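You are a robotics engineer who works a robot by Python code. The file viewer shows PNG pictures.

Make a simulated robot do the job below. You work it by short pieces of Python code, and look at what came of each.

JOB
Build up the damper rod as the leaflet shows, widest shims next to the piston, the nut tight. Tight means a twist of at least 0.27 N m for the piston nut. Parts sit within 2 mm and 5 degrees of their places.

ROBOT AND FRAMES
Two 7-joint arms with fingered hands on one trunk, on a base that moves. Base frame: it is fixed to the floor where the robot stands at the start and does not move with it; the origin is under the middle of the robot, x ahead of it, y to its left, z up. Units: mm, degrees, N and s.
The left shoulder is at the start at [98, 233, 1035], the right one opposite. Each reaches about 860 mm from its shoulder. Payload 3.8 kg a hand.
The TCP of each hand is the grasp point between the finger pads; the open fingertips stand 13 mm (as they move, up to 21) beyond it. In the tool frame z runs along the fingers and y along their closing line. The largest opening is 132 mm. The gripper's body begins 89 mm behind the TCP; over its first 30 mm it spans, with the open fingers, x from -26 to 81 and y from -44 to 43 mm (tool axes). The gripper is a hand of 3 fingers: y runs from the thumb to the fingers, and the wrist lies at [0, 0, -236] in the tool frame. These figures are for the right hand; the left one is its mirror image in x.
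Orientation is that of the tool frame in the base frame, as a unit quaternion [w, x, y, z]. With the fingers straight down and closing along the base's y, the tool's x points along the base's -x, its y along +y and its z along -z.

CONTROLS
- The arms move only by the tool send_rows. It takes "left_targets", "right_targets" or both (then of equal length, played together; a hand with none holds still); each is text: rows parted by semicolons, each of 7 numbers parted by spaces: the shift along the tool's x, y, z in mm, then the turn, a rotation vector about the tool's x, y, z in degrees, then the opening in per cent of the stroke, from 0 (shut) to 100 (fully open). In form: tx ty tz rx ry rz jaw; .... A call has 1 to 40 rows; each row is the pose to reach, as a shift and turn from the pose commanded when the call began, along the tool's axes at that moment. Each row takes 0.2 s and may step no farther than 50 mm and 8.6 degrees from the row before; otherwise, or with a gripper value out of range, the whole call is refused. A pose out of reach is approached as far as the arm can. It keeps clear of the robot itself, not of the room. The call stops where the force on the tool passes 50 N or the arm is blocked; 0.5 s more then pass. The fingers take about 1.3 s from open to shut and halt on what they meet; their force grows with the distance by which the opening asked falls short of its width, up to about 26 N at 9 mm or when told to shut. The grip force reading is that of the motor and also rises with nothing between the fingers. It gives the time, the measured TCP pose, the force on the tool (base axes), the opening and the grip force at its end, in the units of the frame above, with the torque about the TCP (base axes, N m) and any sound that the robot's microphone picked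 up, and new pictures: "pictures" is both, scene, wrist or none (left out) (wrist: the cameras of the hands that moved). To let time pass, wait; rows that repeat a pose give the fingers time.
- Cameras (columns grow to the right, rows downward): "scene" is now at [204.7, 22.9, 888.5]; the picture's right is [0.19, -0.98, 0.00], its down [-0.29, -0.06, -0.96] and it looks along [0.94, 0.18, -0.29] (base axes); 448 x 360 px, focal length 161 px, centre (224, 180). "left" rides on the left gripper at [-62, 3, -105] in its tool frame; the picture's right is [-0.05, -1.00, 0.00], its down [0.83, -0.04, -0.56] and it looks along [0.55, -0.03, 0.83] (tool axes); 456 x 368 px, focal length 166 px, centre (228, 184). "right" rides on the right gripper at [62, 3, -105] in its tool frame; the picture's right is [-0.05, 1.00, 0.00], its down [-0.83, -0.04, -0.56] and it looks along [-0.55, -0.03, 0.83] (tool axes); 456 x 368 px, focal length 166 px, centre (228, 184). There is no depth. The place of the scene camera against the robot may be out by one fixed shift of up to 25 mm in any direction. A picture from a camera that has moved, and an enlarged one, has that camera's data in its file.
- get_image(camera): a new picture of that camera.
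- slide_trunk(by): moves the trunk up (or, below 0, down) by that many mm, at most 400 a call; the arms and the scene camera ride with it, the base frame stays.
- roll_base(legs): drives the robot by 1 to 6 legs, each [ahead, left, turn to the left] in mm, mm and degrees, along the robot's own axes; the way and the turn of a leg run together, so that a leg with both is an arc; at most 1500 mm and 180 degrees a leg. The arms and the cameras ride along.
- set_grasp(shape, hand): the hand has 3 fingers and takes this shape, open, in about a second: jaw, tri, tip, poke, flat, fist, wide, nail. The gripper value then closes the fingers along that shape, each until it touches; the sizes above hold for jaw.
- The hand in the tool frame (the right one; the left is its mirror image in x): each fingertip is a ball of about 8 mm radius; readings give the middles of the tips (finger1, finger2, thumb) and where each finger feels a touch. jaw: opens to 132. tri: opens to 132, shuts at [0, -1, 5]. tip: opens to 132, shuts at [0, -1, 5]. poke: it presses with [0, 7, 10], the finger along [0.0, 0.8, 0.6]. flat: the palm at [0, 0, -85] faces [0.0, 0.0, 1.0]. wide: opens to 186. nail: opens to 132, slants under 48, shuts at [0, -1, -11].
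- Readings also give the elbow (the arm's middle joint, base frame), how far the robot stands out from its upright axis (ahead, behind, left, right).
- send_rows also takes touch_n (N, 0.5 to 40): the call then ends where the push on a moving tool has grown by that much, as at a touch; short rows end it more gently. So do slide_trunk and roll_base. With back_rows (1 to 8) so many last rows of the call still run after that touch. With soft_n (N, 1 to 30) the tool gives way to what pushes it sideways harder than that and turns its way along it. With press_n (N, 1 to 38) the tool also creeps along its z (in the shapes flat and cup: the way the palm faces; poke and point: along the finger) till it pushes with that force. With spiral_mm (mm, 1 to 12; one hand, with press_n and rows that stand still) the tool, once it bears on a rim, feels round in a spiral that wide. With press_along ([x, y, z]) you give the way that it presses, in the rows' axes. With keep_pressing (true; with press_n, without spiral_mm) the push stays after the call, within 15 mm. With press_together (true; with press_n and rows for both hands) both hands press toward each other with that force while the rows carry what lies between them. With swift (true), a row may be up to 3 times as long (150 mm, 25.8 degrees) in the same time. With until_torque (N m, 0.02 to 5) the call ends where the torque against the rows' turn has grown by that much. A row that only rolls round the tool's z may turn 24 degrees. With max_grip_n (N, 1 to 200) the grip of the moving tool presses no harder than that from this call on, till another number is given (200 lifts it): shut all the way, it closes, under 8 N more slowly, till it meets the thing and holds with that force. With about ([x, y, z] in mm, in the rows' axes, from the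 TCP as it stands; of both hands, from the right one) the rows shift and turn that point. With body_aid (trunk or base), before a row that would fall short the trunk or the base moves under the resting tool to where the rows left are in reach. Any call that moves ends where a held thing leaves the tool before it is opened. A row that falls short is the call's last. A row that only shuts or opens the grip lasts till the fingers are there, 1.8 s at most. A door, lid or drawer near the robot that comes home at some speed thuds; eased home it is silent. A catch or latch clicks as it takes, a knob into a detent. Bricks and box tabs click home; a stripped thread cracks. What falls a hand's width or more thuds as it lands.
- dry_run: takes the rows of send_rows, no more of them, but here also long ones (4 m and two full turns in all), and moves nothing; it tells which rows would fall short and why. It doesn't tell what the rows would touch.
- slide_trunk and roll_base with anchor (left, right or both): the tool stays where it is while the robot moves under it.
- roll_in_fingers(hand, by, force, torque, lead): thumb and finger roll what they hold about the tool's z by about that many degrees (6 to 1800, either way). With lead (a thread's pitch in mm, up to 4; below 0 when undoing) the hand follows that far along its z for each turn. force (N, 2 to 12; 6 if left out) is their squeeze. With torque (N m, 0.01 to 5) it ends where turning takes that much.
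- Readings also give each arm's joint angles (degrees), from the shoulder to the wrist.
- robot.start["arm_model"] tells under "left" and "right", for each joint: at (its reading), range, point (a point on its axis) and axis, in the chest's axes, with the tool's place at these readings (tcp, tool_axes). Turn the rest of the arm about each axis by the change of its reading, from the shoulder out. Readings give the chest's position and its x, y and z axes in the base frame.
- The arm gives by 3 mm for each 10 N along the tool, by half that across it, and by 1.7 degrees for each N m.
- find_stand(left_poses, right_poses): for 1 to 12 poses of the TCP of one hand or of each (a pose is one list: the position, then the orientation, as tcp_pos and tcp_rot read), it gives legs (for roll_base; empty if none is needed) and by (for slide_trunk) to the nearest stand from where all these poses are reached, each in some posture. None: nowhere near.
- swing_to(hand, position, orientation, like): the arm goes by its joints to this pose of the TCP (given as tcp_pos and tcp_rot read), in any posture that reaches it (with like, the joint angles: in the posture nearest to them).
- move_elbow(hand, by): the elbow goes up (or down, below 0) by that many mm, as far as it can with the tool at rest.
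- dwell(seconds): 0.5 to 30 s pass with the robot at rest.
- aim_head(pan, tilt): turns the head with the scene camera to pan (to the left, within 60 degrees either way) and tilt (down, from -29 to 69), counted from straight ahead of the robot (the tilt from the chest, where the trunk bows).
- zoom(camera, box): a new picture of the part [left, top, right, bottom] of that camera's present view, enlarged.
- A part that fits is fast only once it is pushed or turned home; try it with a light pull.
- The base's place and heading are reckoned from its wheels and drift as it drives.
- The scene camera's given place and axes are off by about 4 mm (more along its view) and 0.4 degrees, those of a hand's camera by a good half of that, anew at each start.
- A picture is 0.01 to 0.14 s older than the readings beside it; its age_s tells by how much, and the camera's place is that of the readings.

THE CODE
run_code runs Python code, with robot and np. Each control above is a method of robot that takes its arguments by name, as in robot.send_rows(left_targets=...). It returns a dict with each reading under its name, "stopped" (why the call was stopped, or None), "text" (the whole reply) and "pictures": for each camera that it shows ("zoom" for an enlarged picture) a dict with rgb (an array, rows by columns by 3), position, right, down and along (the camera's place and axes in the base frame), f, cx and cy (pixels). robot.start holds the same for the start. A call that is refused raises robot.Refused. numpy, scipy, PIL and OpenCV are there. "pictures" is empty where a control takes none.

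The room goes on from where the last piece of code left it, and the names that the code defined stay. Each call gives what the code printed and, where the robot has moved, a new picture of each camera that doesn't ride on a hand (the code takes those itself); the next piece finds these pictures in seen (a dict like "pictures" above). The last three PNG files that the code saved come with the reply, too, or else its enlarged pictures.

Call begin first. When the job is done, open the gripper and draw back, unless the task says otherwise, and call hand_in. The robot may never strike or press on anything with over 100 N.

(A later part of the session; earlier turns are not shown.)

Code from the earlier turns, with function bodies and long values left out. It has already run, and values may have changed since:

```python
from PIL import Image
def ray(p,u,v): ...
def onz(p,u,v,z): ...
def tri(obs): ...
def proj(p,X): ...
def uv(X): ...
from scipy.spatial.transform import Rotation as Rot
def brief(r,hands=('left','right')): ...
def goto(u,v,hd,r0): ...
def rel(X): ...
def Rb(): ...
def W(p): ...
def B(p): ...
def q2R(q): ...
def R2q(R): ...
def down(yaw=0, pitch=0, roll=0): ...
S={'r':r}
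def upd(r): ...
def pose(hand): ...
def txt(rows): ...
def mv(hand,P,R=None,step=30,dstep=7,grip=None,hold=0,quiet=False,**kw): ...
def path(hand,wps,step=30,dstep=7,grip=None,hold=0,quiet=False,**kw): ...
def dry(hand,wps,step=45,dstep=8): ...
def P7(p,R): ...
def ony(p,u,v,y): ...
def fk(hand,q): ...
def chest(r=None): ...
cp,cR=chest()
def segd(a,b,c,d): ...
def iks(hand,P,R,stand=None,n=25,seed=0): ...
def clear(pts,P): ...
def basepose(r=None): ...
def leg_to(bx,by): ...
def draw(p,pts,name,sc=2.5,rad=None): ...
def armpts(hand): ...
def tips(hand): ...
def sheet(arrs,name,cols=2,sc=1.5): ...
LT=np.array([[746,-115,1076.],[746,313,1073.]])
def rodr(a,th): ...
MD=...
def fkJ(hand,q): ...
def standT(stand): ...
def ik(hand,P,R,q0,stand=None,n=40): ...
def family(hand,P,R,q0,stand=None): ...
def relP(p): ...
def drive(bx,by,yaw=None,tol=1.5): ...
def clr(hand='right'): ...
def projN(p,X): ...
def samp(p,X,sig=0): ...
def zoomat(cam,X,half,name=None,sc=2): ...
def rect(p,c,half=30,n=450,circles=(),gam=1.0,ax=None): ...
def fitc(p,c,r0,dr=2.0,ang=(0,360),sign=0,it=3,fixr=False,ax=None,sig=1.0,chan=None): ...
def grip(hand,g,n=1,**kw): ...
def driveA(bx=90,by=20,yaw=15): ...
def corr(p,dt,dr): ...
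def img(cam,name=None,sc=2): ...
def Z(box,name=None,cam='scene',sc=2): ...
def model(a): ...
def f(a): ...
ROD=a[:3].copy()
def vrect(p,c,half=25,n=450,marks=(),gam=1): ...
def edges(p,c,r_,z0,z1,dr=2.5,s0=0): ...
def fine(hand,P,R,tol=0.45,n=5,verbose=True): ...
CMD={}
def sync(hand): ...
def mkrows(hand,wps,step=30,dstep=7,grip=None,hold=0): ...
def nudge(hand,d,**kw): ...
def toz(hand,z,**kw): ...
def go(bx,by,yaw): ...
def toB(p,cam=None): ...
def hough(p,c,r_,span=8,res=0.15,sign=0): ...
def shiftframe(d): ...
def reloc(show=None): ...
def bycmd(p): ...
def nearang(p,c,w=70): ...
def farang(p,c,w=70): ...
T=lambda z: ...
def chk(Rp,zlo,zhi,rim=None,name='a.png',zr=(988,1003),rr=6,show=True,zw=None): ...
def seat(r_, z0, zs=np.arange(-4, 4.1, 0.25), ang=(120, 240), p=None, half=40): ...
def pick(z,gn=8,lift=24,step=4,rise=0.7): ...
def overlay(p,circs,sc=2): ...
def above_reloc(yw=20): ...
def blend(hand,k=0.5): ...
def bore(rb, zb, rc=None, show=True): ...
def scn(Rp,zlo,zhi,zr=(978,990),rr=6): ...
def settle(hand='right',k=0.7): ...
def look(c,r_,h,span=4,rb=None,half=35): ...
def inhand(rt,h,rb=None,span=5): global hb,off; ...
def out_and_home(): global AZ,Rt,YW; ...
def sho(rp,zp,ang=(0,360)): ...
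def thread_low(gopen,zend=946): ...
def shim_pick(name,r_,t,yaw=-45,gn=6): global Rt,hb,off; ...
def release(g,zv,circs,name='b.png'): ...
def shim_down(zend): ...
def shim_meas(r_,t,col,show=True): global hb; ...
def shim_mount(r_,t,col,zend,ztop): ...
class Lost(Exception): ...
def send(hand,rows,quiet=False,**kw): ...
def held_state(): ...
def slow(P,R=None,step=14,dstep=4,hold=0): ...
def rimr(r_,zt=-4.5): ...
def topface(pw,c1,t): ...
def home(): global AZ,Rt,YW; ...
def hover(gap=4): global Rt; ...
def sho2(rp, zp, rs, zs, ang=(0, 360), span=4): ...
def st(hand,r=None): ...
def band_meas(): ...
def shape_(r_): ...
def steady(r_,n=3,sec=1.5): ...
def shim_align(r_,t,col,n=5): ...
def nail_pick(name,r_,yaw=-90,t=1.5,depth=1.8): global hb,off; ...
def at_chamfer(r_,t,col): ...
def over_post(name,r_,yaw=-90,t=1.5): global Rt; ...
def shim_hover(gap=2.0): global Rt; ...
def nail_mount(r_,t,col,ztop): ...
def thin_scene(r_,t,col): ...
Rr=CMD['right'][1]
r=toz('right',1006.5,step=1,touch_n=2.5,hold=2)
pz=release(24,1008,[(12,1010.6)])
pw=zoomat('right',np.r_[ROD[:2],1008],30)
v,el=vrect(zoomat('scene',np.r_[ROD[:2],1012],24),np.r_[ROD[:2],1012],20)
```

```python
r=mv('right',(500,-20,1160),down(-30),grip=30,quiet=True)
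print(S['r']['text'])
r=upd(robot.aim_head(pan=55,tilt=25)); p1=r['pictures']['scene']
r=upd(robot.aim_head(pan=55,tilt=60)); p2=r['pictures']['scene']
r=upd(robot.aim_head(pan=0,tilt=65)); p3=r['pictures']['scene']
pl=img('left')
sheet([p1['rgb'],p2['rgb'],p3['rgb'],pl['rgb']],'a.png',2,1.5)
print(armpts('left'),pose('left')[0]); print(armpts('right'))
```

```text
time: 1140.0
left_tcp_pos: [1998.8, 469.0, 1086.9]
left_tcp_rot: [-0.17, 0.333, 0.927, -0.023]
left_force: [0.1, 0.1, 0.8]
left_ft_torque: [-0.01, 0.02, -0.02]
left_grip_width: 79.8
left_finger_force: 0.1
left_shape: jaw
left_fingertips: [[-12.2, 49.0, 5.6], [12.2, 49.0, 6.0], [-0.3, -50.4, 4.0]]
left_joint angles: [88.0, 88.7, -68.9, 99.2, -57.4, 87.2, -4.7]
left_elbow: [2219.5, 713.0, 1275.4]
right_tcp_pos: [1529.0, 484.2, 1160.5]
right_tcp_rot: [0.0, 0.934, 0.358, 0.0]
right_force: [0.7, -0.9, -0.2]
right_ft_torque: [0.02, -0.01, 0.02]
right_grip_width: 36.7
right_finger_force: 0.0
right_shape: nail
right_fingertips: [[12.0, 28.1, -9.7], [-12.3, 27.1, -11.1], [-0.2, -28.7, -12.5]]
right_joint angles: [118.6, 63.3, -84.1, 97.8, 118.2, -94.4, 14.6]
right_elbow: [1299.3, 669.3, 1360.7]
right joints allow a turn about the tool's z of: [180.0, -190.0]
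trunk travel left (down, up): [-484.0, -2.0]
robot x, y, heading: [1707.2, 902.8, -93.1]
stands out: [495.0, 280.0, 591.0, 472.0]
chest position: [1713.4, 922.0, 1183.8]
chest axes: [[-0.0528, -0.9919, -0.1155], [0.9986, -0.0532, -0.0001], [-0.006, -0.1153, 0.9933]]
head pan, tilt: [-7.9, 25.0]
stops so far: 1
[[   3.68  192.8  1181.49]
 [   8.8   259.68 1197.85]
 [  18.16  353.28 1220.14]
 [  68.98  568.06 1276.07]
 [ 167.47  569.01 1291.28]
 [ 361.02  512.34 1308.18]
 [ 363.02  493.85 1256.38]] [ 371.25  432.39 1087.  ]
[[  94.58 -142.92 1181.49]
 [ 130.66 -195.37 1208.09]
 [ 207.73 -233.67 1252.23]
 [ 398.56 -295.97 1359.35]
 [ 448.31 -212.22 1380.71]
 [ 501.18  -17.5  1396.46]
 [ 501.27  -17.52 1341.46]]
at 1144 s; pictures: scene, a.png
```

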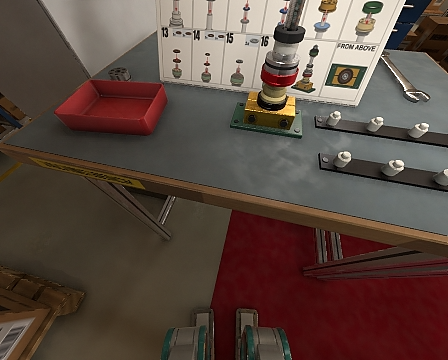

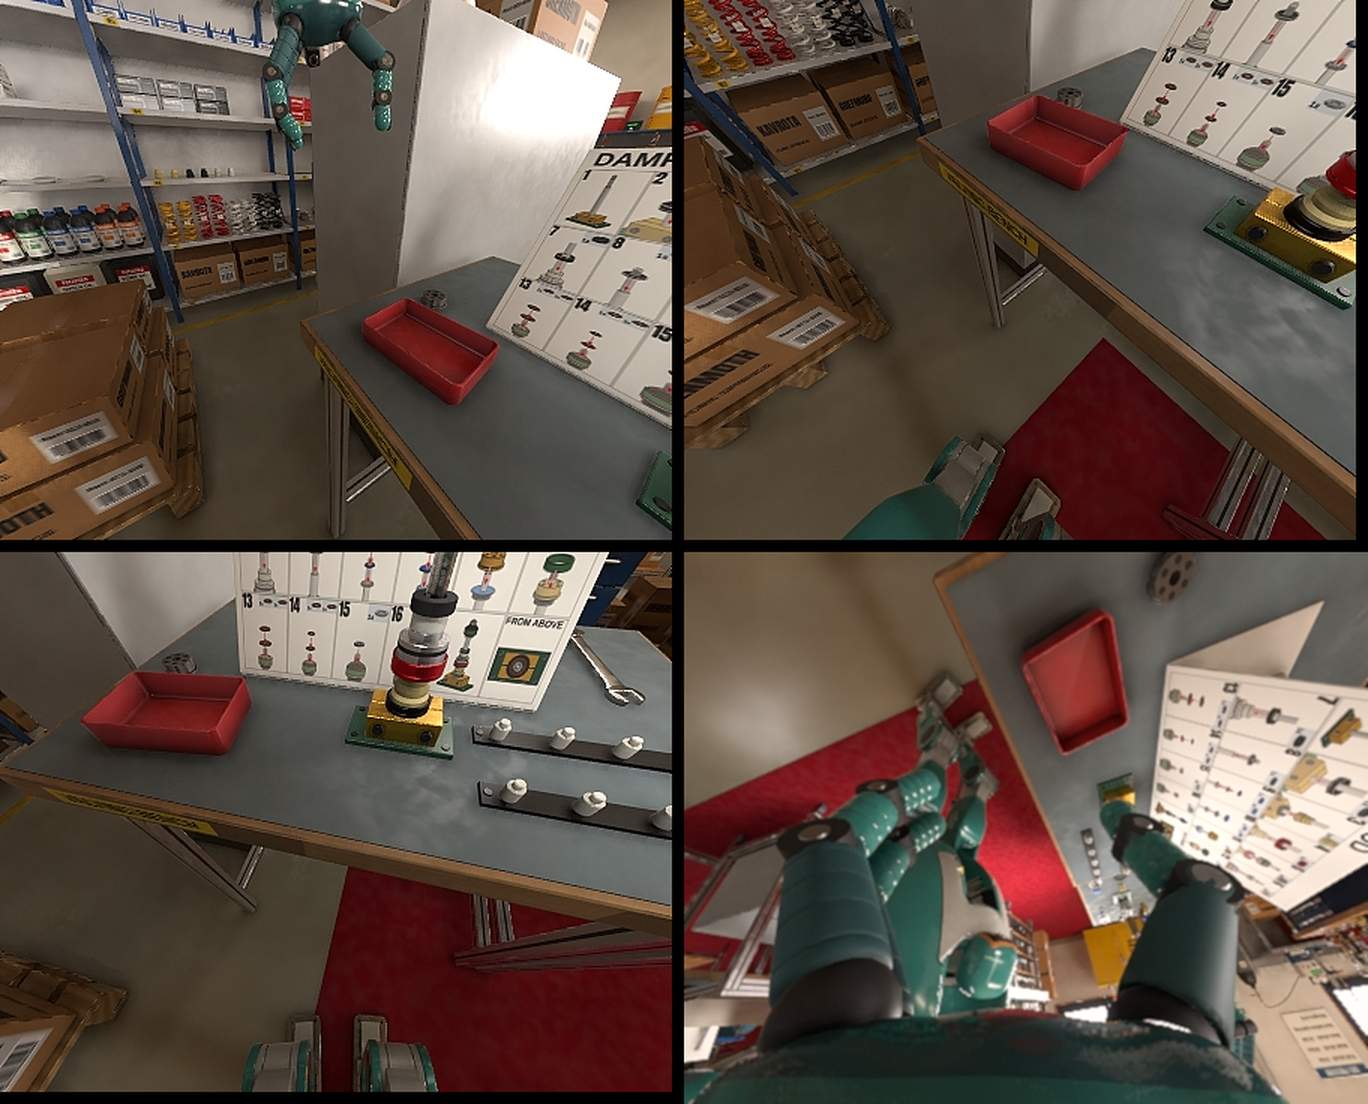

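```python
print(MD['right'][5])
q0=np.array(S['r']['right_joint angles'])
import itertools,time
t0=time.time()
res=[]
for stand in [(165,40,50),(165,40,63),(175,40,63),(175,0,63),(175,40,75)]:
    for yw,pt in [(0,0),(-45,0),(-90,0),(45,0),(90,0),(0,-8),(-45,-8),(-90,-8)]:
        P=np.array([830,120,803.]); fam=family('right',P,down(yw,pt),q0,stand)
        if fam:
            cl=[clear(p_,P) for q_,p_ in fam]; i=int(np.argmax(cl)); print(stand,yw,pt,len(fam),round(max(cl)),np.round(fam[i][0]),np.round(fam[i][1][3]))
        else: print(stand,yw,pt,'none')
print(time.time()-t0)
```

```text
[[ -66.  170.]
 [ -23.  147.]
 [-147.  147.]
 [   2.  144.]
 [-164.  164.]
 [-115.  115.]
 [-172.  172.]]
(165, 40, 50) 0 0 35 68 [  39.   29.   19.   73.   17. -111.  -54.] [592. -42. 958.]
(165, 40, 50) -45 0 35 68 [  40.   28.   20.   73.   15. -112.  -10.] [589. -37. 956.]
(165, 40, 50) -90 0 34 68 [  40.   27.   22.   73.   13. -112.   33.] [587. -32. 955.]
(165, 40, 50) 45 0 36 68 [  40.   28.   21.   73.   14. -112. -101.] [589. -36. 956.]
(165, 40, 50) 90 0 36 68 [  39.   29.   19.   73.   17. -111. -144.] [592. -42. 958.]
(165, 40, 50) 0 -8 36 74 [  45.   30.   23.   62.   16. -114.  -58.] [606. -22. 979.]
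(165, 40, 50) -45 -8 35 74 [  45.   29.   24.   62.   14. -114.  -14.] [604. -18. 978.]
(165, 40, 50) -90 -8 35 74 [  46.   28.   26.   62.   13. -114.   30.] [603. -15. 978.]
(165, 40, 63) 0 0 33 73 [  20.   41.   25.   85.   33. -112.  -44.] [619. -72. 951.]
(165, 40, 63) -45 0 33 72 [  19.   42.   23.   85.   36. -111.    2.] [623. -78. 955.]
(165, 40, 63) -90 0 32 71 [  18.   44.   21.   85.   38. -110.   49.] [627. -85. 961.]
(165, 40, 63) 45 0 34 73 [  20.   39.   26.   85.   31. -113.  -91.] [615. -66. 947.]
(165, 40, 63) 90 0 34 73 [  21.   38.   28.   86.   28. -114. -138.] [611. -59. 943.]
(165, 40, 63) 0 -8 33 84 [  99.   81. -147.   76.  146.  -44.  -51.] [ 706.  -10. 1256.]
(165, 40, 63) -45 -8 32 84 [  99.   81. -147.   76.  146.  -45.   -6.] [ 706.  -10. 1256.]
(165, 40, 63) -90 -8 33 84 [  99.   81. -147.   76.  146.  -44.   39.] [ 706.  -10. 1256.]
(175, 40, 63) 0 0 33 74 [  18.   41.   24.   88.   35. -112.  -42.] [626. -79. 949.]
(175, 40, 63) -45 0 33 73 [  17.   43.   22.   88.   37. -111.    4.] [630. -85. 954.]
(175, 40, 63) -90 0 32 73 [  17.   44.   20.   88.   40. -110.   51.] [634. -92. 959.]
(175, 40, 63) 45 0 34 74 [  19.   39.   25.   88.   32. -113.  -89.] [622. -73. 944.]
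(175, 40, 63) 90 0 34 75 [  20.   38.   27.   88.   30. -114. -136.] [618. -66. 940.]
(175, 40, 63) 0 -8 33 87 [ 100.   82. -147.   79.  144.  -43.  -48.] [ 716.  -14. 1260.]
(175, 40, 63) -45 -8 32 87 [ 100.   82. -147.   79.  144.  -43.   -3.] [ 716.  -14. 1260.]
(175, 40, 63) -90 -8 33 87 [ 100.   82. -147.   79.  144.  -43.   42.] [ 716.  -14. 1260.]
(175, 0, 63) 0 0 34 75 [  26.   35.   26.   84.   24. -114.  -46.] [617. -66. 941.]
(175, 0, 63) -45 0 33 74 [  25.   36.   24.   84.   27. -114.    0.] [622. -73. 944.]
(175, 0, 63) -90 0 33 74 [  25.   38.   22.   84.   29. -113.   47.] [626. -78. 948.]
(175, 0, 63) 45 0 33 74 [  26.   36.   24.   84.   27. -114.  -90.] [621. -72. 944.]
(175, 0, 63) 90 0 34 75 [  26.   35.   26.   84.   24. -114. -136.] [617. -66. 941.]
(175, 0, 63) 0 -8 32 85 [  99.   76. -146.   75.  148.  -45.  -47.] [ 713.  -22. 1253.]
(175, 0, 63) -45 -8 32 85 [  98.   77. -144.   75.  145.  -46.   -1.] [ 714.  -26. 1251.]
(175, 0, 63) -90 -8 32 85 [  99.   76. -147.   74.  148.  -45.   42.] [ 712.  -21. 1254.]
(175, 40, 75) 0 0 31 69 [ 102.  106. -147.   95.  111.  -37.  -26.] [ 723.  -38. 1269.]
(175, 40, 75) -45 0 30 69 [ 102.  106. -147.   95.  111.  -37.   19.] [ 723.  -38. 1269.]
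(175, 40, 75) -90 0 30 69 [ 102.  106. -147.   95.  111.  -37.   64.] [ 723.  -38. 1269.]
(175, 40, 75) 45 0 31 69 [ 102.  106. -147.   95.  111.  -37.  -71.] [ 723.  -38. 1269.]
(175, 40, 75) 90 0 32 69 [ 102.  106. -147.   95.  111.  -37. -116.] [ 723.  -38. 1269.]
(175, 40, 75) 0 -8 31 91 [  98.  102. -147.   87.  134.  -42.  -45.] [ 726.  -16. 1266.]
(175, 40, 75) -45 -8 30 91 [  98.  102. -147.   87.  134.  -42.   -0.] [ 726.  -16. 1266.]
(175, 40, 75) -90 -8 30 91 [  98.  102. -147.   87.  134.  -42.   45.] [ 726.  -16. 1266.]
3.220921039581299
at 1144 s; pictures: none, as the robot has not moved
```

```python
r=upd(robot.roll_base(legs=[[0,0,20]])); print(r['stopped'],basepose())
r=upd(robot.aim_head(pan=60,tilt=5)); p1=r['pictures']['scene']
for hd in('left','right'): sync(hd)
pl=img('left'); pr=img('right')
sheet([p1['rgb'],pl['rgb'],pr['rgb']],'a.png',2,1.5)
print(armpts('left'),pose('left')[0]); print(pose('right')[0])
```

```text
None [49.97 26.75 34.7 ]
[[ -49.23  167.13 1181.39]
 [ -67.07  231.8  1197.75]
 [ -89.97  323.03 1220.04]
 [-114.89  542.32 1275.97]
 [ -22.53  576.57 1291.18]
 [ 178.79  588.79 1308.08]
 [ 186.93  572.07 1256.28]] [ 212.94  516.87 1085.7 ]
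[ 490.97  137.74 1160.3 ]
at 1148 s; pictures: scene, a.png
```

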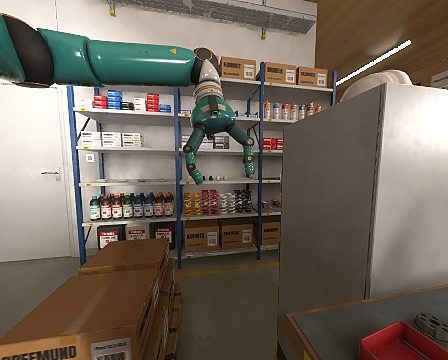

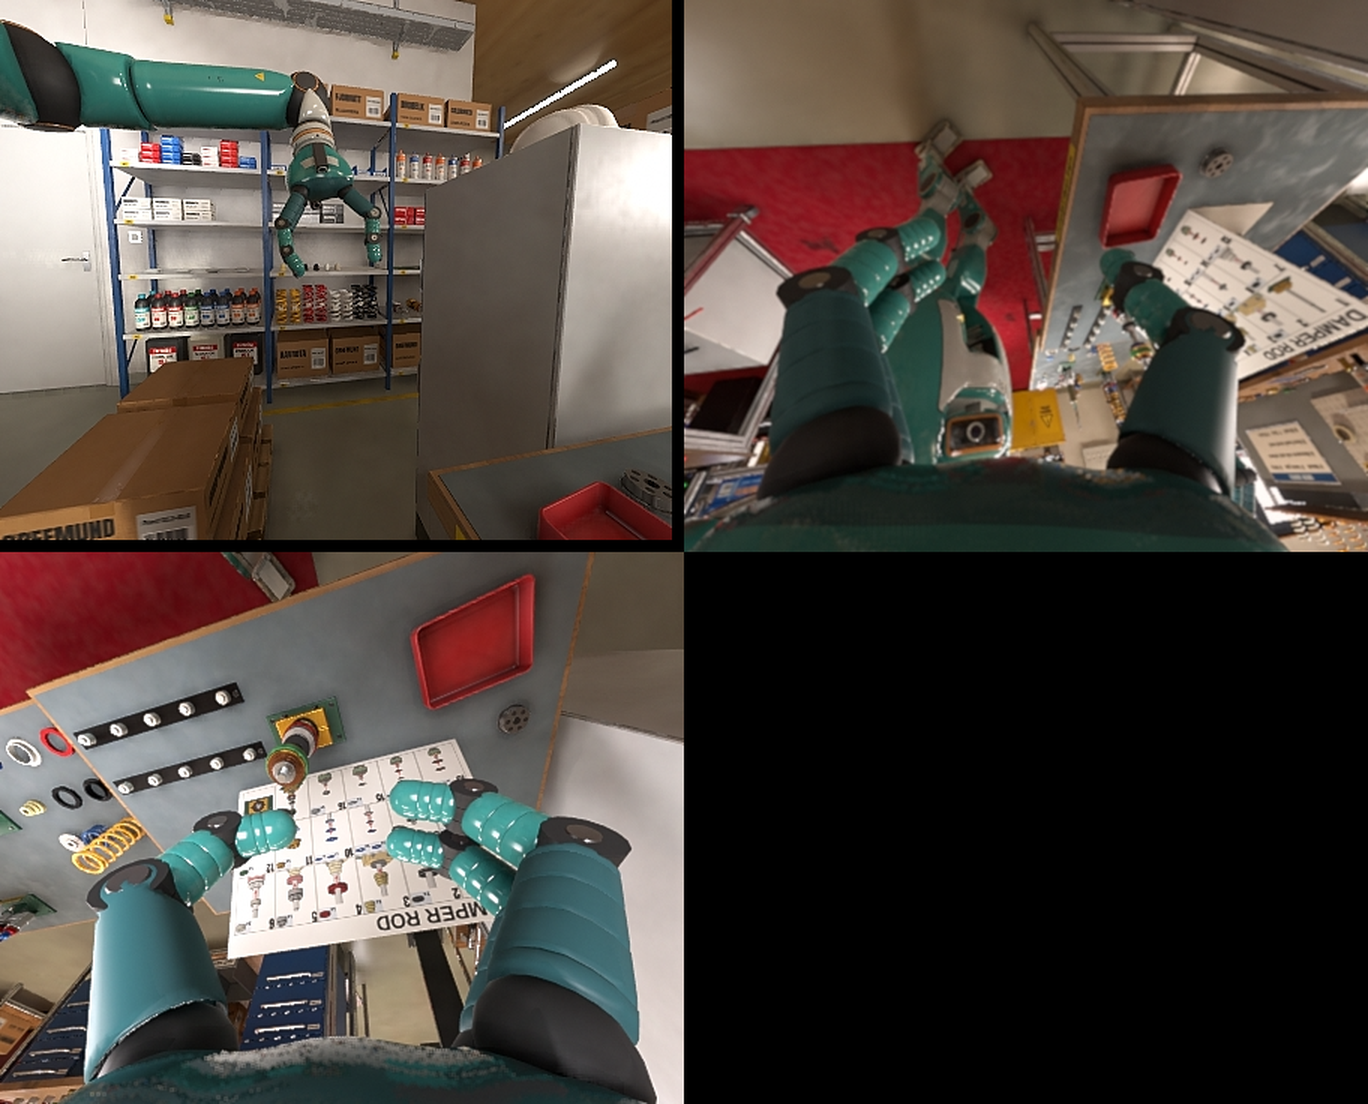

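```python
r=upd(robot.roll_base(legs=[[0,0,28.5]])); print(r['stopped'],basepose())
upd(robot.dwell(seconds=0.5))
for hd in('left','right'): sync(hd)
print(S['r']['right joints allow a turn about the tool\'s z of'],S['r']['stands out'])
st('right')
r=dry('right',[((480,200,1160),down(-50)),((520,60,1160),down(-130))])
```

```text
None [50.94 24.43 63.  ]
Traceback (most recent call last):
  File "code149", line 4, in <module>
    print(S['r']['right joints allow a turn about the tool\'s z of'],S['r']['stands out'])
          ~~~~~~^^^^^^^^^^^^^^^^^^^^^^^^^^^^^^^^^^^^^^^^^^^^^^^^^^^^
KeyError: "right joints allow a turn about the tool's z of"
at 1150 s; pictures: scene
```

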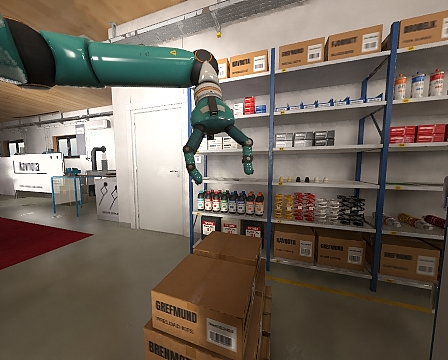

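```python
st('right'); print(S['r']['right_joint angles'])
r=upd(robot.aim_head(pan=-58,tilt=25))
r=dry('right',[((480,200,1170),down(-50)),((520,0,1170),down(-150))])
```

```text
right t=1150.0 p=[ 386.9  332.  1160.6] cmd-p=[0. 0. 0.] yaw=17.8 z=[0.0, 0.0] F=[ 0.3 -0.4 -0.1]m w=36.7 gf=0.1 touch=None
[118.6, 63.3, -84.1, 97.9, 118.1, -94.4, 14.7]
every row is in reach
right fingertips at the last pose, as now bent (base frame): [[1514.0, 448.0, 1186.0], [1510.0, 471.0, 1187.0], [1568.0, 471.0, 1188.0]]
at 1152 s; pictures: scene
```

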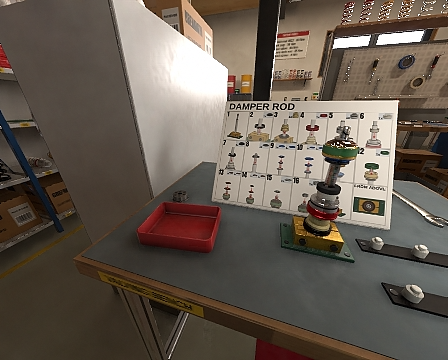

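```python
r=path('right',[((480,200,1170),down(-50)),((520,0,1170),down(-150))],hold=2)
pr=img('right'); Image.fromarray(pr['rgb']).resize((1140,920)).save('a.png')
print(pr['position'],armpts('right'))
```

```text
right t=1158.4 p=[ 518.2   -2.5 1176. ] cmd-p=[ 1.8  2.5 -6. ] yaw=-149.9 z=[0.005, 0.002] F=[ 0.3 -0.1  0.2]m w=36.7 gf=0.1 touch=None
[ 570.48   25.98 1278.23] [[ 204.58  -54.5  1182.34]
 [ 266.76  -63.65 1210.79]
 [ 336.74 -129.4  1222.45]
 [ 513.73 -264.78 1268.56]
 [ 532.38 -184.29 1324.39]
 [ 518.12   -2.65 1412.49]
 [ 518.23   -2.6  1357.49]]
at 1158 s; pictures: scene, a.png
```

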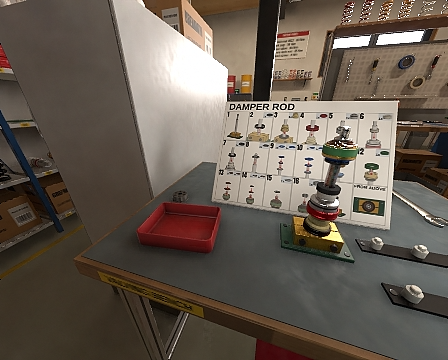

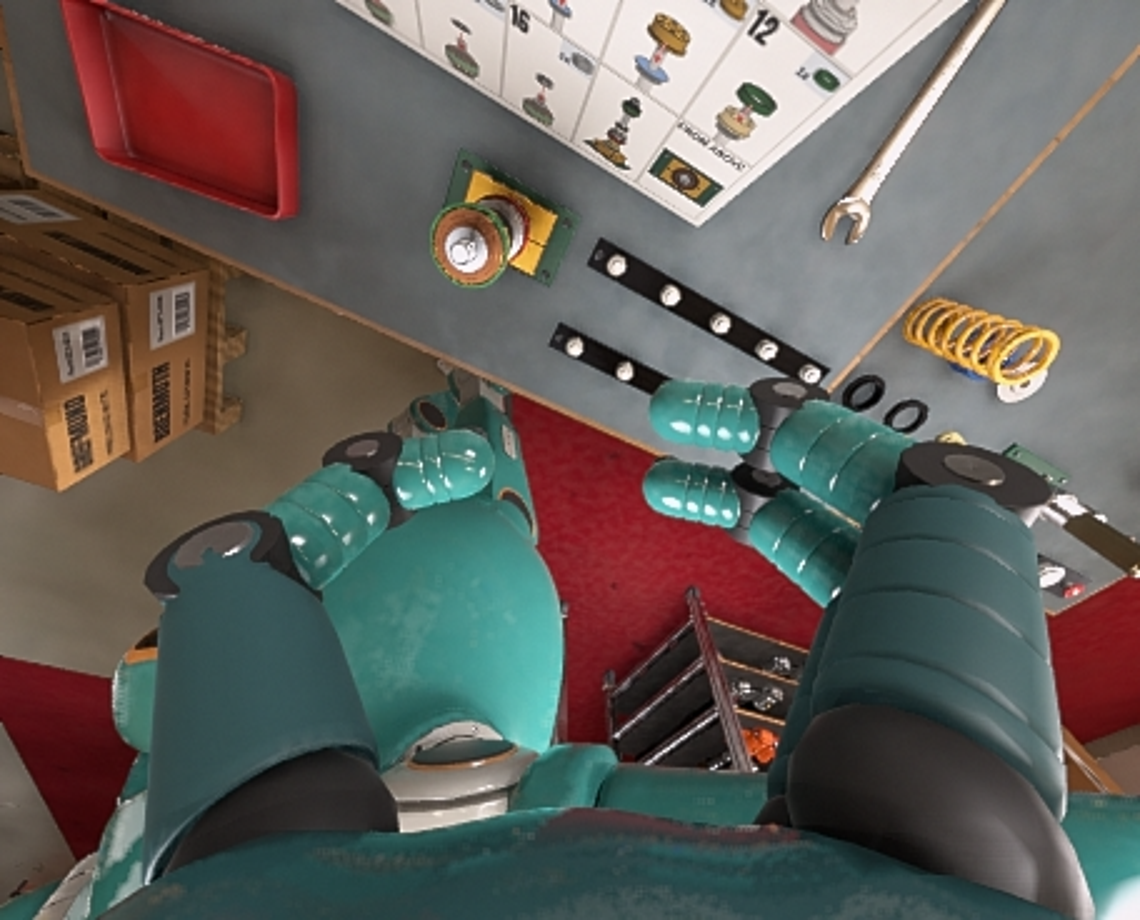

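```python
for u,v in [(188,200),(206,204),(200,168),(220,225)]: print(onz(pr,u,v,800))
r=go(150,35,63)
pr=img('right'); Image.fromarray(pr['rgb']).resize((1140,920)).save('a.png'); st('right')
```

```text
[156.55 -17.68 800.  ]
[168.9  -84.58 800.  ]
[301.54  -7.91 800.  ]
[  90.12 -180.35  800.  ]
base [149.89  32.44  62.9 ] None [-483.0, -2.0]
right t=1160.7 p=[ 619.5    9.  1176.3] cmd-p=[0. 0. 0.] yaw=-149.9 z=[0.001, 0.002] F=[-0.2  0.1 -0.1]m w=36.7 gf=0.1 touch=None
at 1161 s; pictures: scene, a.png
```

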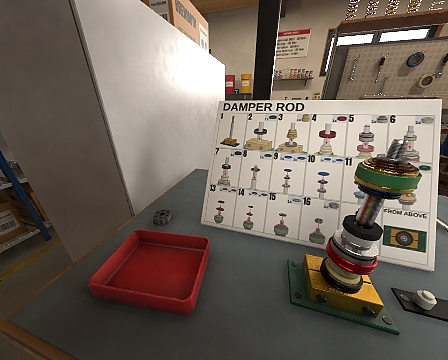

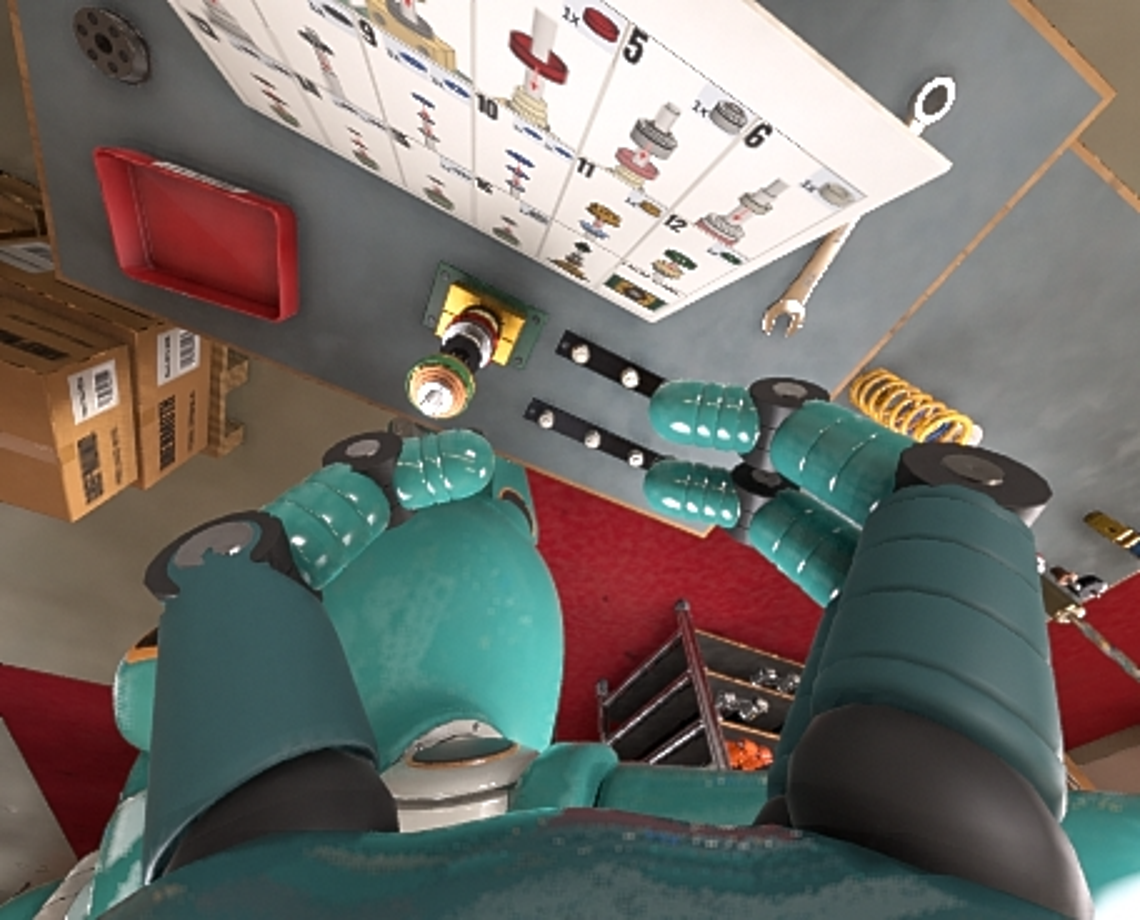

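```python
r=go(175,40,63)
r=path('right',[((620,60,1170),down(-60)),((560,80,1150),down(-30))],hold=2); settle()
a1=above_reloc(-30)
Image.fromarray(a1).save('b.png')
r=path('right',[((620,100,1170),down(-30)),((800,120,1170),down(-30))],hold=2); settle()
pr=img('right'); Image.fromarray(pr['rgb']).resize((1140,920)).save('a.png'); clr()
```

```text
base [173.68  40.79  63.2 ] None [-483.0, -2.0]
right t=1168.8 p=[ 559.9   78.7 1151.6] cmd-p=[ 0.1  1.3 -1.6] yaw=-29.9 z=[-0.001, 0.007] F=[ 0.1  0.2 -0.1]m w=36.7 gf=0.0 touch=None
right t=1172.3 p=[ 567.8   46.5 1107.9] cmd-p=[-2.4 -0.5  0.1] yaw=-30.1 z=[0.001, 0.006] F=[-0.4  0.8  0.3] w=36.7 gf=0.1 touch=None
  ! right hand out of reach, approached as far as the arm can: row 3 (row 3: joint 2, 4 at its end (1 is at the shoulder); short by 10.0 mm and 0.0 degrees)
rod tip (array([ 518.43,   65.15, 1027.02]), np.float64(4.48), 0.77) shift [ 4.23 -8.42  0.  ]
scene rod (np.float64(-0.62), np.float64(6.58))
right t=1175.7 p=[ 800.1  121.1 1170. ] cmd-p=[-0.1 -1.1  0. ] yaw=-30.0 z=[0.002, 0.007] F=[ 0.2  0.2 -0.1]m w=36.7 gf=0.1 touch=None
 elbow [ 643. -132. 1369.] clear fore 311 upper 298 hand 110 trunk [-483.0, -2.0]
at 1176 s; pictures: scene, b.png, a.png
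```

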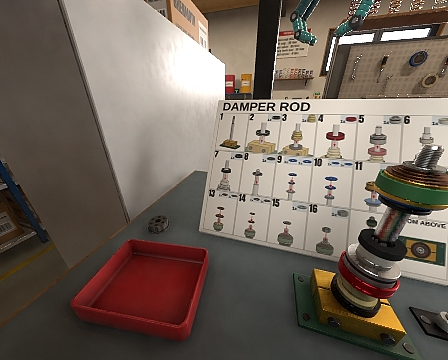

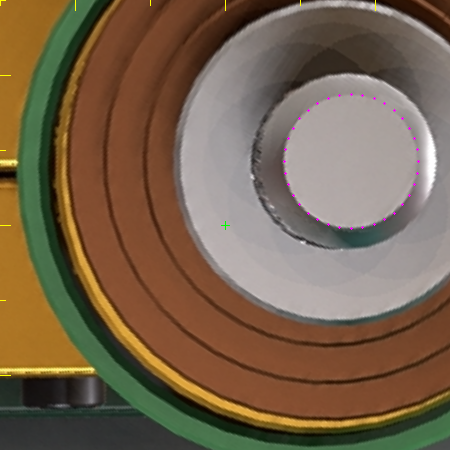

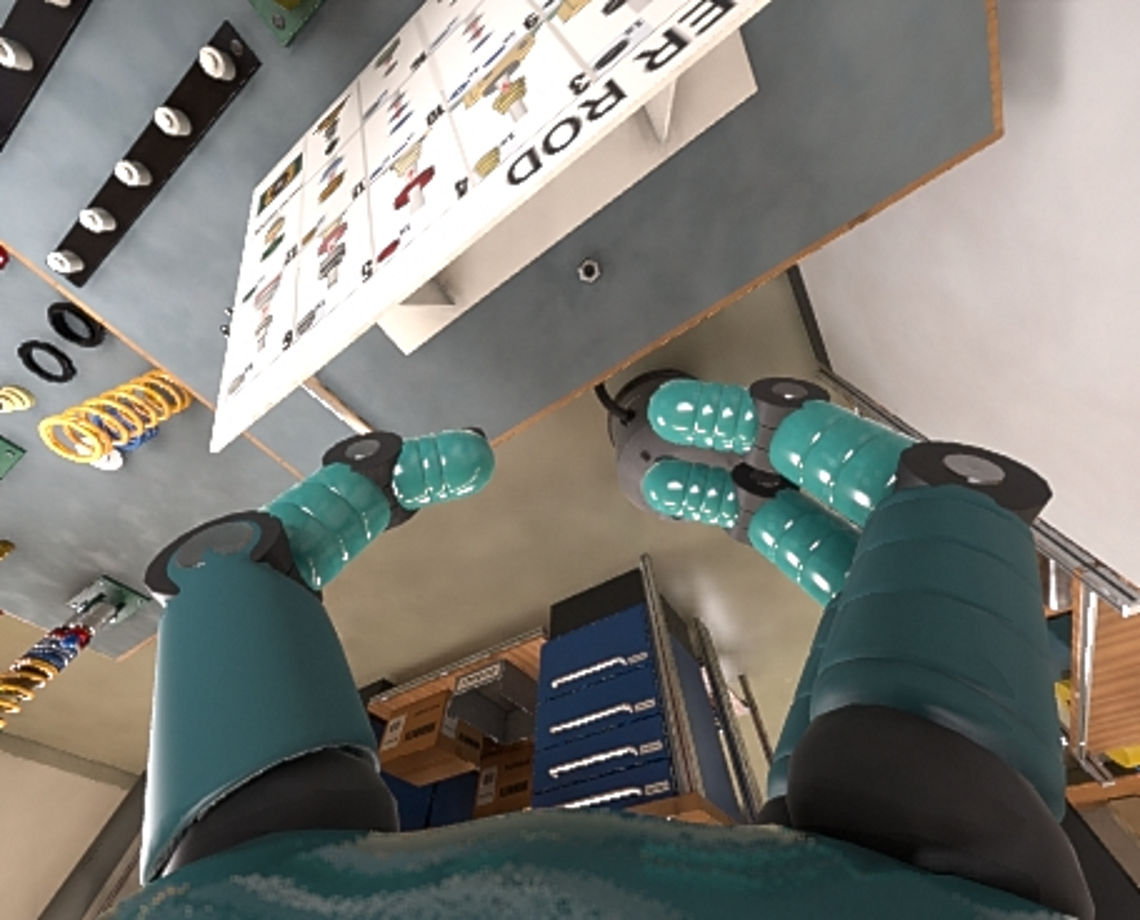

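```python
N0=onz(pr,589/2.5,270/2.5,806); print('nut',N0,'foot',onz(pr,409/2.5,354/2.5,803),onz(pr,757/2.5,92/2.5,803),'ribs',onz(pr,455/2.5,305/2.5,803),onz(pr,666/2.5,145/2.5,803),'back edge',onz(pr,700/2.5,310/2.5,800))
print('top edge',onz(pr,212/2.5,452/2.5,1076),onz(pr,772/2.5,0,1075))
pA=zoomat('right',N0,30); prA=pr
r=mv('right',(840,120,1130),down(0),hold=2); settle()
pB=zoomat('right',N0,30); pr=img('right')
sheet([rect(pA,N0,20),rect(pB,N0,20)],'b.png',2,1)
Image.fromarray(pr['rgb']).resize((1140,920)).save('a.png'); clr()
```

```text
nut [825.43 132.99 806.  ] foot [788.09 -88.33 803.  ] [785.28 326.48 803.  ] ribs [776.11  -7.11 803.  ] [775.56 245.44 803.  ] back edge [928.09 213.91 800.  ]
top edge [ 746.07  -78.03 1076.  ] [ 745.1   238.16 1075.  ]
right t=1177.8 p=[ 840.1  118.4 1129.1] cmd-p=[-0.1  1.6  0.9] yaw=-0.2 z=[0.0, -0.003] F=[0.3 0.1 0.1]m w=36.7 gf=0.0 touch=None
 elbow [ 654. -116. 1356.] clear fore 293 upper 286 hand 109 trunk [-483.0, -2.0]
at 1178 s; pictures: scene, b.png, a.png
```

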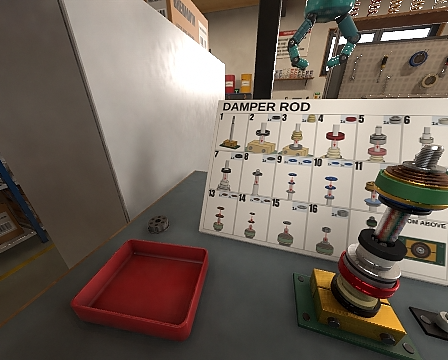

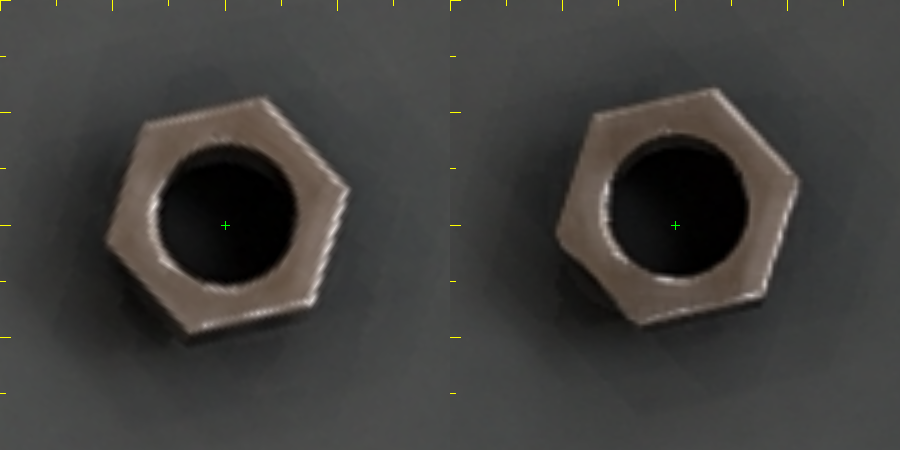

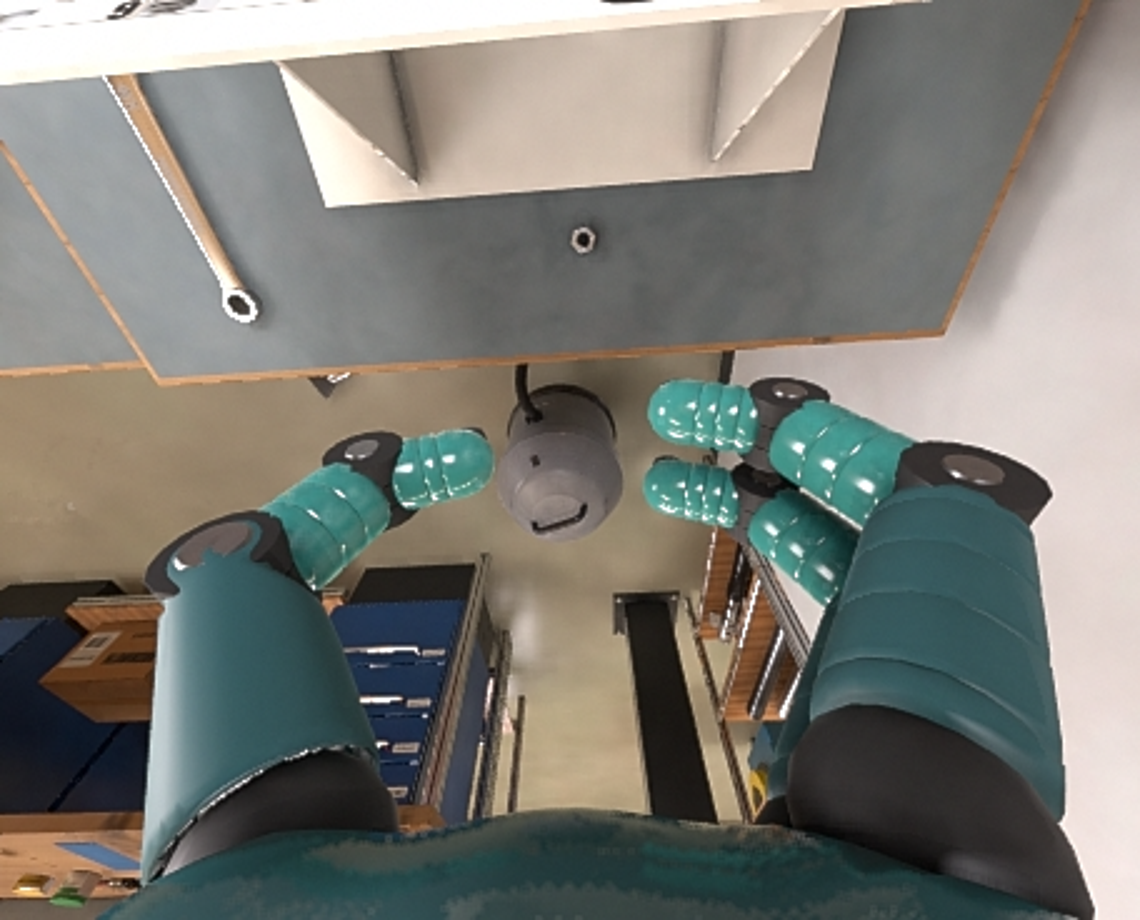

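```python
ps=img('scene'); 
print('rays', prA['position'], ps['position'])
z1=Z([205,88,245,120],'b.png','scene'); z2=Z([408,85,448,117],'c.png','scene')
Image.fromarray(prA['rgb'][150:200,65:125]).resize((900,750),Image.BICUBIC).save('a.png')
```

```text
rays [ 749.63  154.49 1270.65] [ 347.01  191.68 1055.16]
at 1178 s; pictures: b.png, c.png, a.png
```

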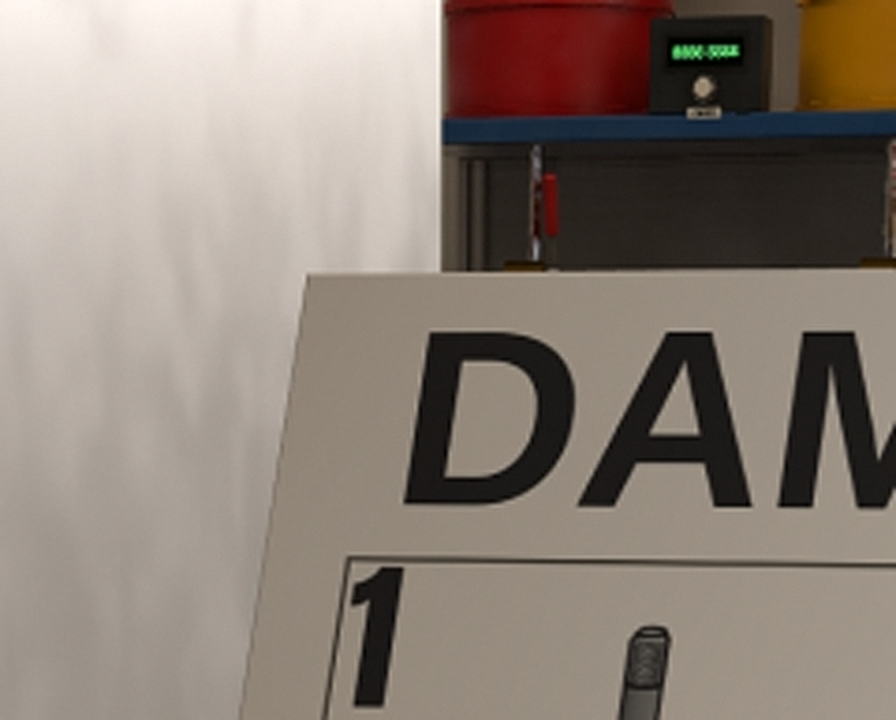

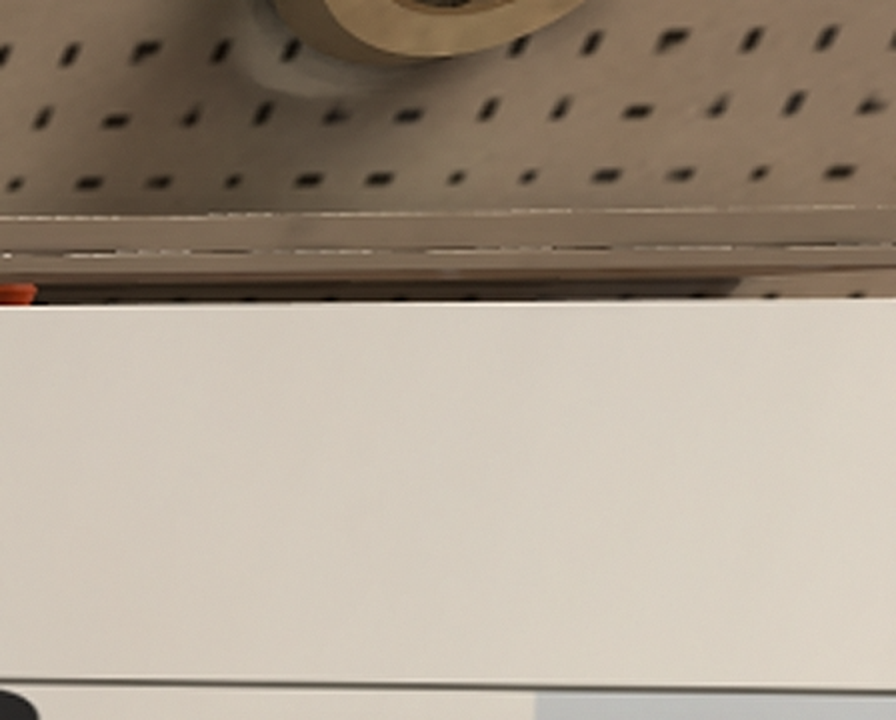

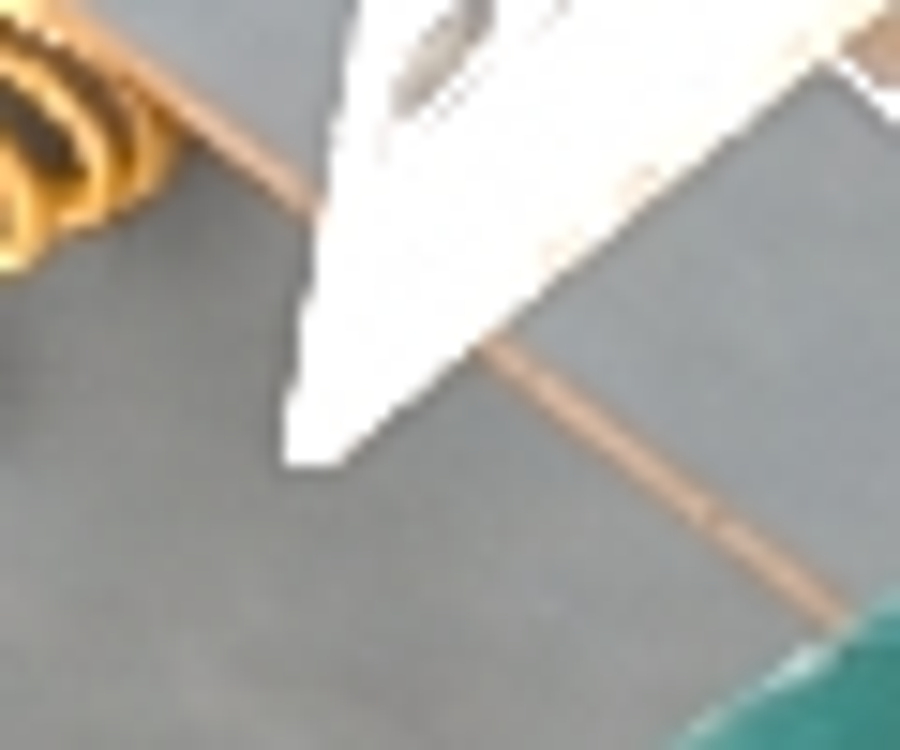

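```python
def onx(p,u,v,x):
    o,d=ray(p,u,v); return o+d*(x-o[0])/d[0]
for x in (742,746): print(onx(ps,205+308/22.4,88+274/22.4,x),onx(ps,428,85+303/22.4,x))
print(onz(prA,65+285/15,150+465/15,1072),onz(prA,65+343/15,150+465/15,1070))
q0=np.array(S['r']['right_joint angles']); print(q0)
for P,yw,pt in [((827,133,798),-17.4,0),((827,133,798),-17.4,-3),((827,133,805),-17.4,-8),((827,133,805),-17.4,-14),((850,120,798),-17.4,0),((870,110,798),-17.4,0),((880,80,798),-17.4,0),((827,133,830),-17.4,0),((827,133,870),-17.4,0)]:
    fam=family('right',np.array(P,float),down(yw,pt),q0)
    hi=[(round(clear(p_,P)),round(p_[3][2]),round(q_[2])) for q_,p_ in fam if p_[3][2]>1150]; hi.sort(key=lambda a:-a[1]); print(P,pt,hi[:7])
```

```text
[ 742.    325.17 1065.51] [ 742.    -50.07 1066.14]
[ 746.    326.52 1065.62] [ 746.    -52.52 1066.25]
[ 745.57  -84.06 1072.  ] [ 748.55  -81.89 1070.  ]
[-14.8 124.8  14.9  77.  124.6 -88.8 -33.5]
(827, 133, 798) 0 []
(827, 133, 798) -3 []
(827, 133, 805) -8 []
(827, 133, 805) -14 []
(850, 120, 798) 0 []
(870, 110, 798) 0 []
(880, 80, 798) 0 []
(827, 133, 830) 0 []
(827, 133, 870) 0 [(81, 1325, 6), (81, 1321, 9), (81, 1318, 13), (81, 1313, 17), (81, 1308, 21), (81, 1302, 26)]
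at 1178 s; pictures: none, as the robot has not moved
```

```python
LT=np.array([[747,-90,1068.],[747,327,1067.]])
def follow(P,R,q):
    P0,R0_=CMD['right']
    for t in np.linspace(0,1,21)[1:]:
        Pi=P0+(np.array(P,float)-P0)*t; Ri=R0_@Rot.from_rotvec(t*Rot.from_matrix(R0_.T@R).as_rotvec()).as_matrix()
        s_=ik('right',Pi,Ri,q,None,80)
        if s_ is None: print('lost at',Pi,np.round(q)); return None
        q=s_[0]
    return q
for P,yw,pt in [((827,133,798),-17.4,0),((827,133,798),-17.4,-3),((827,133,805),-17.4,-8),((850,120,798),-17.4,0),((870,110,798),-17.4,0),((827,133,830),-17.4,0)]:
    q=follow(P,down(yw,pt),q0)
    if q is None: continue
    fam=family('right',np.array(P,float),down(yw,pt),q)
    hi=[(round(clear(p_,P)),np.round(p_[3]).tolist(),np.round(q_).tolist()) for q_,p_ in fam]; hi.sort(key=lambda a:-a[1][2]); print(P,pt,'own',np.round(q)); 
    for h in hi[:9:2]: print('   ',h)
```

```text
lost at [828.97 130.86 847.68] [-64. 136.  22.  83. 137. -43. -24.]
lost at [828.97 130.86 847.68] [-66. 137.  23.  80. 142. -46. -28.]
lost at [829.63 130.15 869.84] [-65. 136.  24.  76. 145. -53. -33.]
lost at [848.52 119.81 847.68] [-66. 136.  21.  79. 142. -44. -29.]
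lost at [864.03 111.75 864.24] [-65. 134.  23.  76. 141. -48. -32.]
lost at [827.66 132.29 844.96] [-65. 136.  23.  83. 138. -42. -22.]
at 1178 s; pictures: none, as the robot has not moved
```

```python
from scipy.optimize import minimize
rg=MD['right'][5]
def best(P,R,stand,seeds,marg=3):
    cpos,cRR=standT(stand); Pc=cRR.T@(np.array(P,float)-cpos); Rc=cRR.T@R; out=[]
    def con(q):
        p_,R_,pts,J,_=fkJ('right',q); return np.r_[Pc-p_,200*Rot.from_matrix(Rc@R_.T).as_rotvec()]/10
    def obj(q):
        pts=cpos+fkJ('right',q)[2]@cRR.T; return -pts[3][2]/10
    for s0 in seeds:
        o=minimize(obj,s0,method='SLSQP',bounds=[(a+marg,b-marg) for a,b in rg],constraints={'type':'eq','fun':con},options={'maxiter':60,'ftol':1e-3})
        if np.linalg.norm(con(o.x))<0.1:
            pts=cpos+fkJ('right',o.x)[2]@cRR.T; out.append((round(clear(pts,P)),np.round(pts[3]).astype(int).tolist(),np.round(o.x).astype(int).tolist()))
        else: out.append(None)
    return out
seeds=[np.array([-60,134,22,83,137,-43,-24.]),np.array([100,82,-140,79,144,-43,-20.])]
t0=time.time()
for stand in [None,(175,40,50),(175,40,75),(175,40,90),(175,120,63),(175,120,50),(175,120,80),(175,-40,63),(195,60,63)]:
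    print(stand,best((827,133,798),down(-17.4,0),stand,seeds))
print(time.time()-t0)
```

```text
None [None, (63, [709, -15, 1266], [98, 82, -144, 86, 125, -36, -14])]
(175, 40, 50) [None, (57, [687, -17, 1252], [102, 61, -144, 75, 138, -39, -20])]
(175, 40, 75) [(63, [700, 53, 1293], [-62, 134, -1, 90, 161, -25, -37]), (67, [725, -24, 1267], [99, 104, -144, 95, 112, -36, -7])]
(175, 40, 90) [(66, [717, 10, 1284], [80, 123, -138, 99, 117, -31, -15]), (67, [713, 83, 1306], [-9, 119, -63, 100, 161, -19, -44])]
(175, 120, 63) [None, (64, [710, -13, 1268], [100, 96, -144, 94, 114, -36, -13])]
(175, 120, 50) [None, (60, [692, -6, 1263], [102, 73, -144, 84, 128, -37, -20])]
(175, 120, 80) [(67, [713, 70, 1303], [-8, 119, -58, 101, 144, -21, -36]), (67, [711, 92, 1307], [-29, 122, -41, 100, 161, -19, -49])]
(175, -40, 63) [None, (61, [705, -30, 1253], [101, 70, -144, 77, 135, -39, -14])]
(195, 60, 63) [None, (69, [734, -26, 1270], [102, 88, -144, 94, 114, -35, -4])]
6.301917552947998
at 1178 s; pictures: none, as the robot has not moved
```

```python
for P,pt in [((827,133,798),-3),((827,133,798),-6),((850,133,798),0),((870,133,798),0),((827,133,850),0),((827,133,920),0),((827,133,1000),0),((827,133,1100),0),((800,100,1190),0)]:
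    print(P,pt,best(P,down(-17.4,pt),None,seeds[1:]))
qb=np.array(best((800,100,1190),down(-17.4),None,seeds[1:],marg=12)[0][2],float); print(qb)
cp,cR=chest()
qa=ik('right',(800,100,1190),down(-17.4),q0)[0]
for t in np.linspace(0,1,7):
    p_,R_,pts,J,_=fkJ('right',qa+(qb-qa)*t); pts=cp+pts@cR.T; print(np.round(cp+cR@p_),np.round(pts[3]),np.round(pts[5]))
```

```text
(827, 133, 798) -3 [(72, [709, -10, 1262], [97, 81, -144, 82, 133, -38, -21])]
(827, 133, 798) -6 [(79, [710, -5, 1258], [96, 80, -144, 79, 141, -41, -28])]
(850, 133, 798) 0 [(79, [710, -6, 1259], [96, 80, -144, 79, 133, -37, -22])]
(870, 133, 798) 0 [(90, [711, 0, 1250], [94, 79, -143, 73, 138, -40, -27])]
(827, 133, 850) 0 [(80, [703, -47, 1291], [107, 89, -144, 90, 119, -44, -10])]
(827, 133, 920) 0 [(80, [693, -86, 1310], [120, 96, -144, 92, 114, -57, -8])]
(827, 133, 1000) 0 [(80, [684, -117, 1318], [134, 102, -144, 92, 111, -72, -7])]
(827, 133, 1100) 0 [(86, [676, -125, 1332], [150, 102, -144, 87, 111, -89, -8])]
(800, 100, 1190) 0 [(133, [672, -148, 1320], [158, 108, -131, 88, 107, -109, -4])]
Traceback (most recent call last):
  File "code159", line 3, in <module>
    qb=np.array(best((800,100,1190),down(-17.4),None,seeds[1:],marg=12)[0][2],float); print(qb)
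                ~~~~~~~~~~~~~~~~~~~~~~~~~~~~~~~~~~~~~~~~~~~~~~~~~~~~~~~~~~^^^
TypeError: 'NoneType' object is not subscriptable
at 1178 s; pictures: none, as the robot has not moved
```

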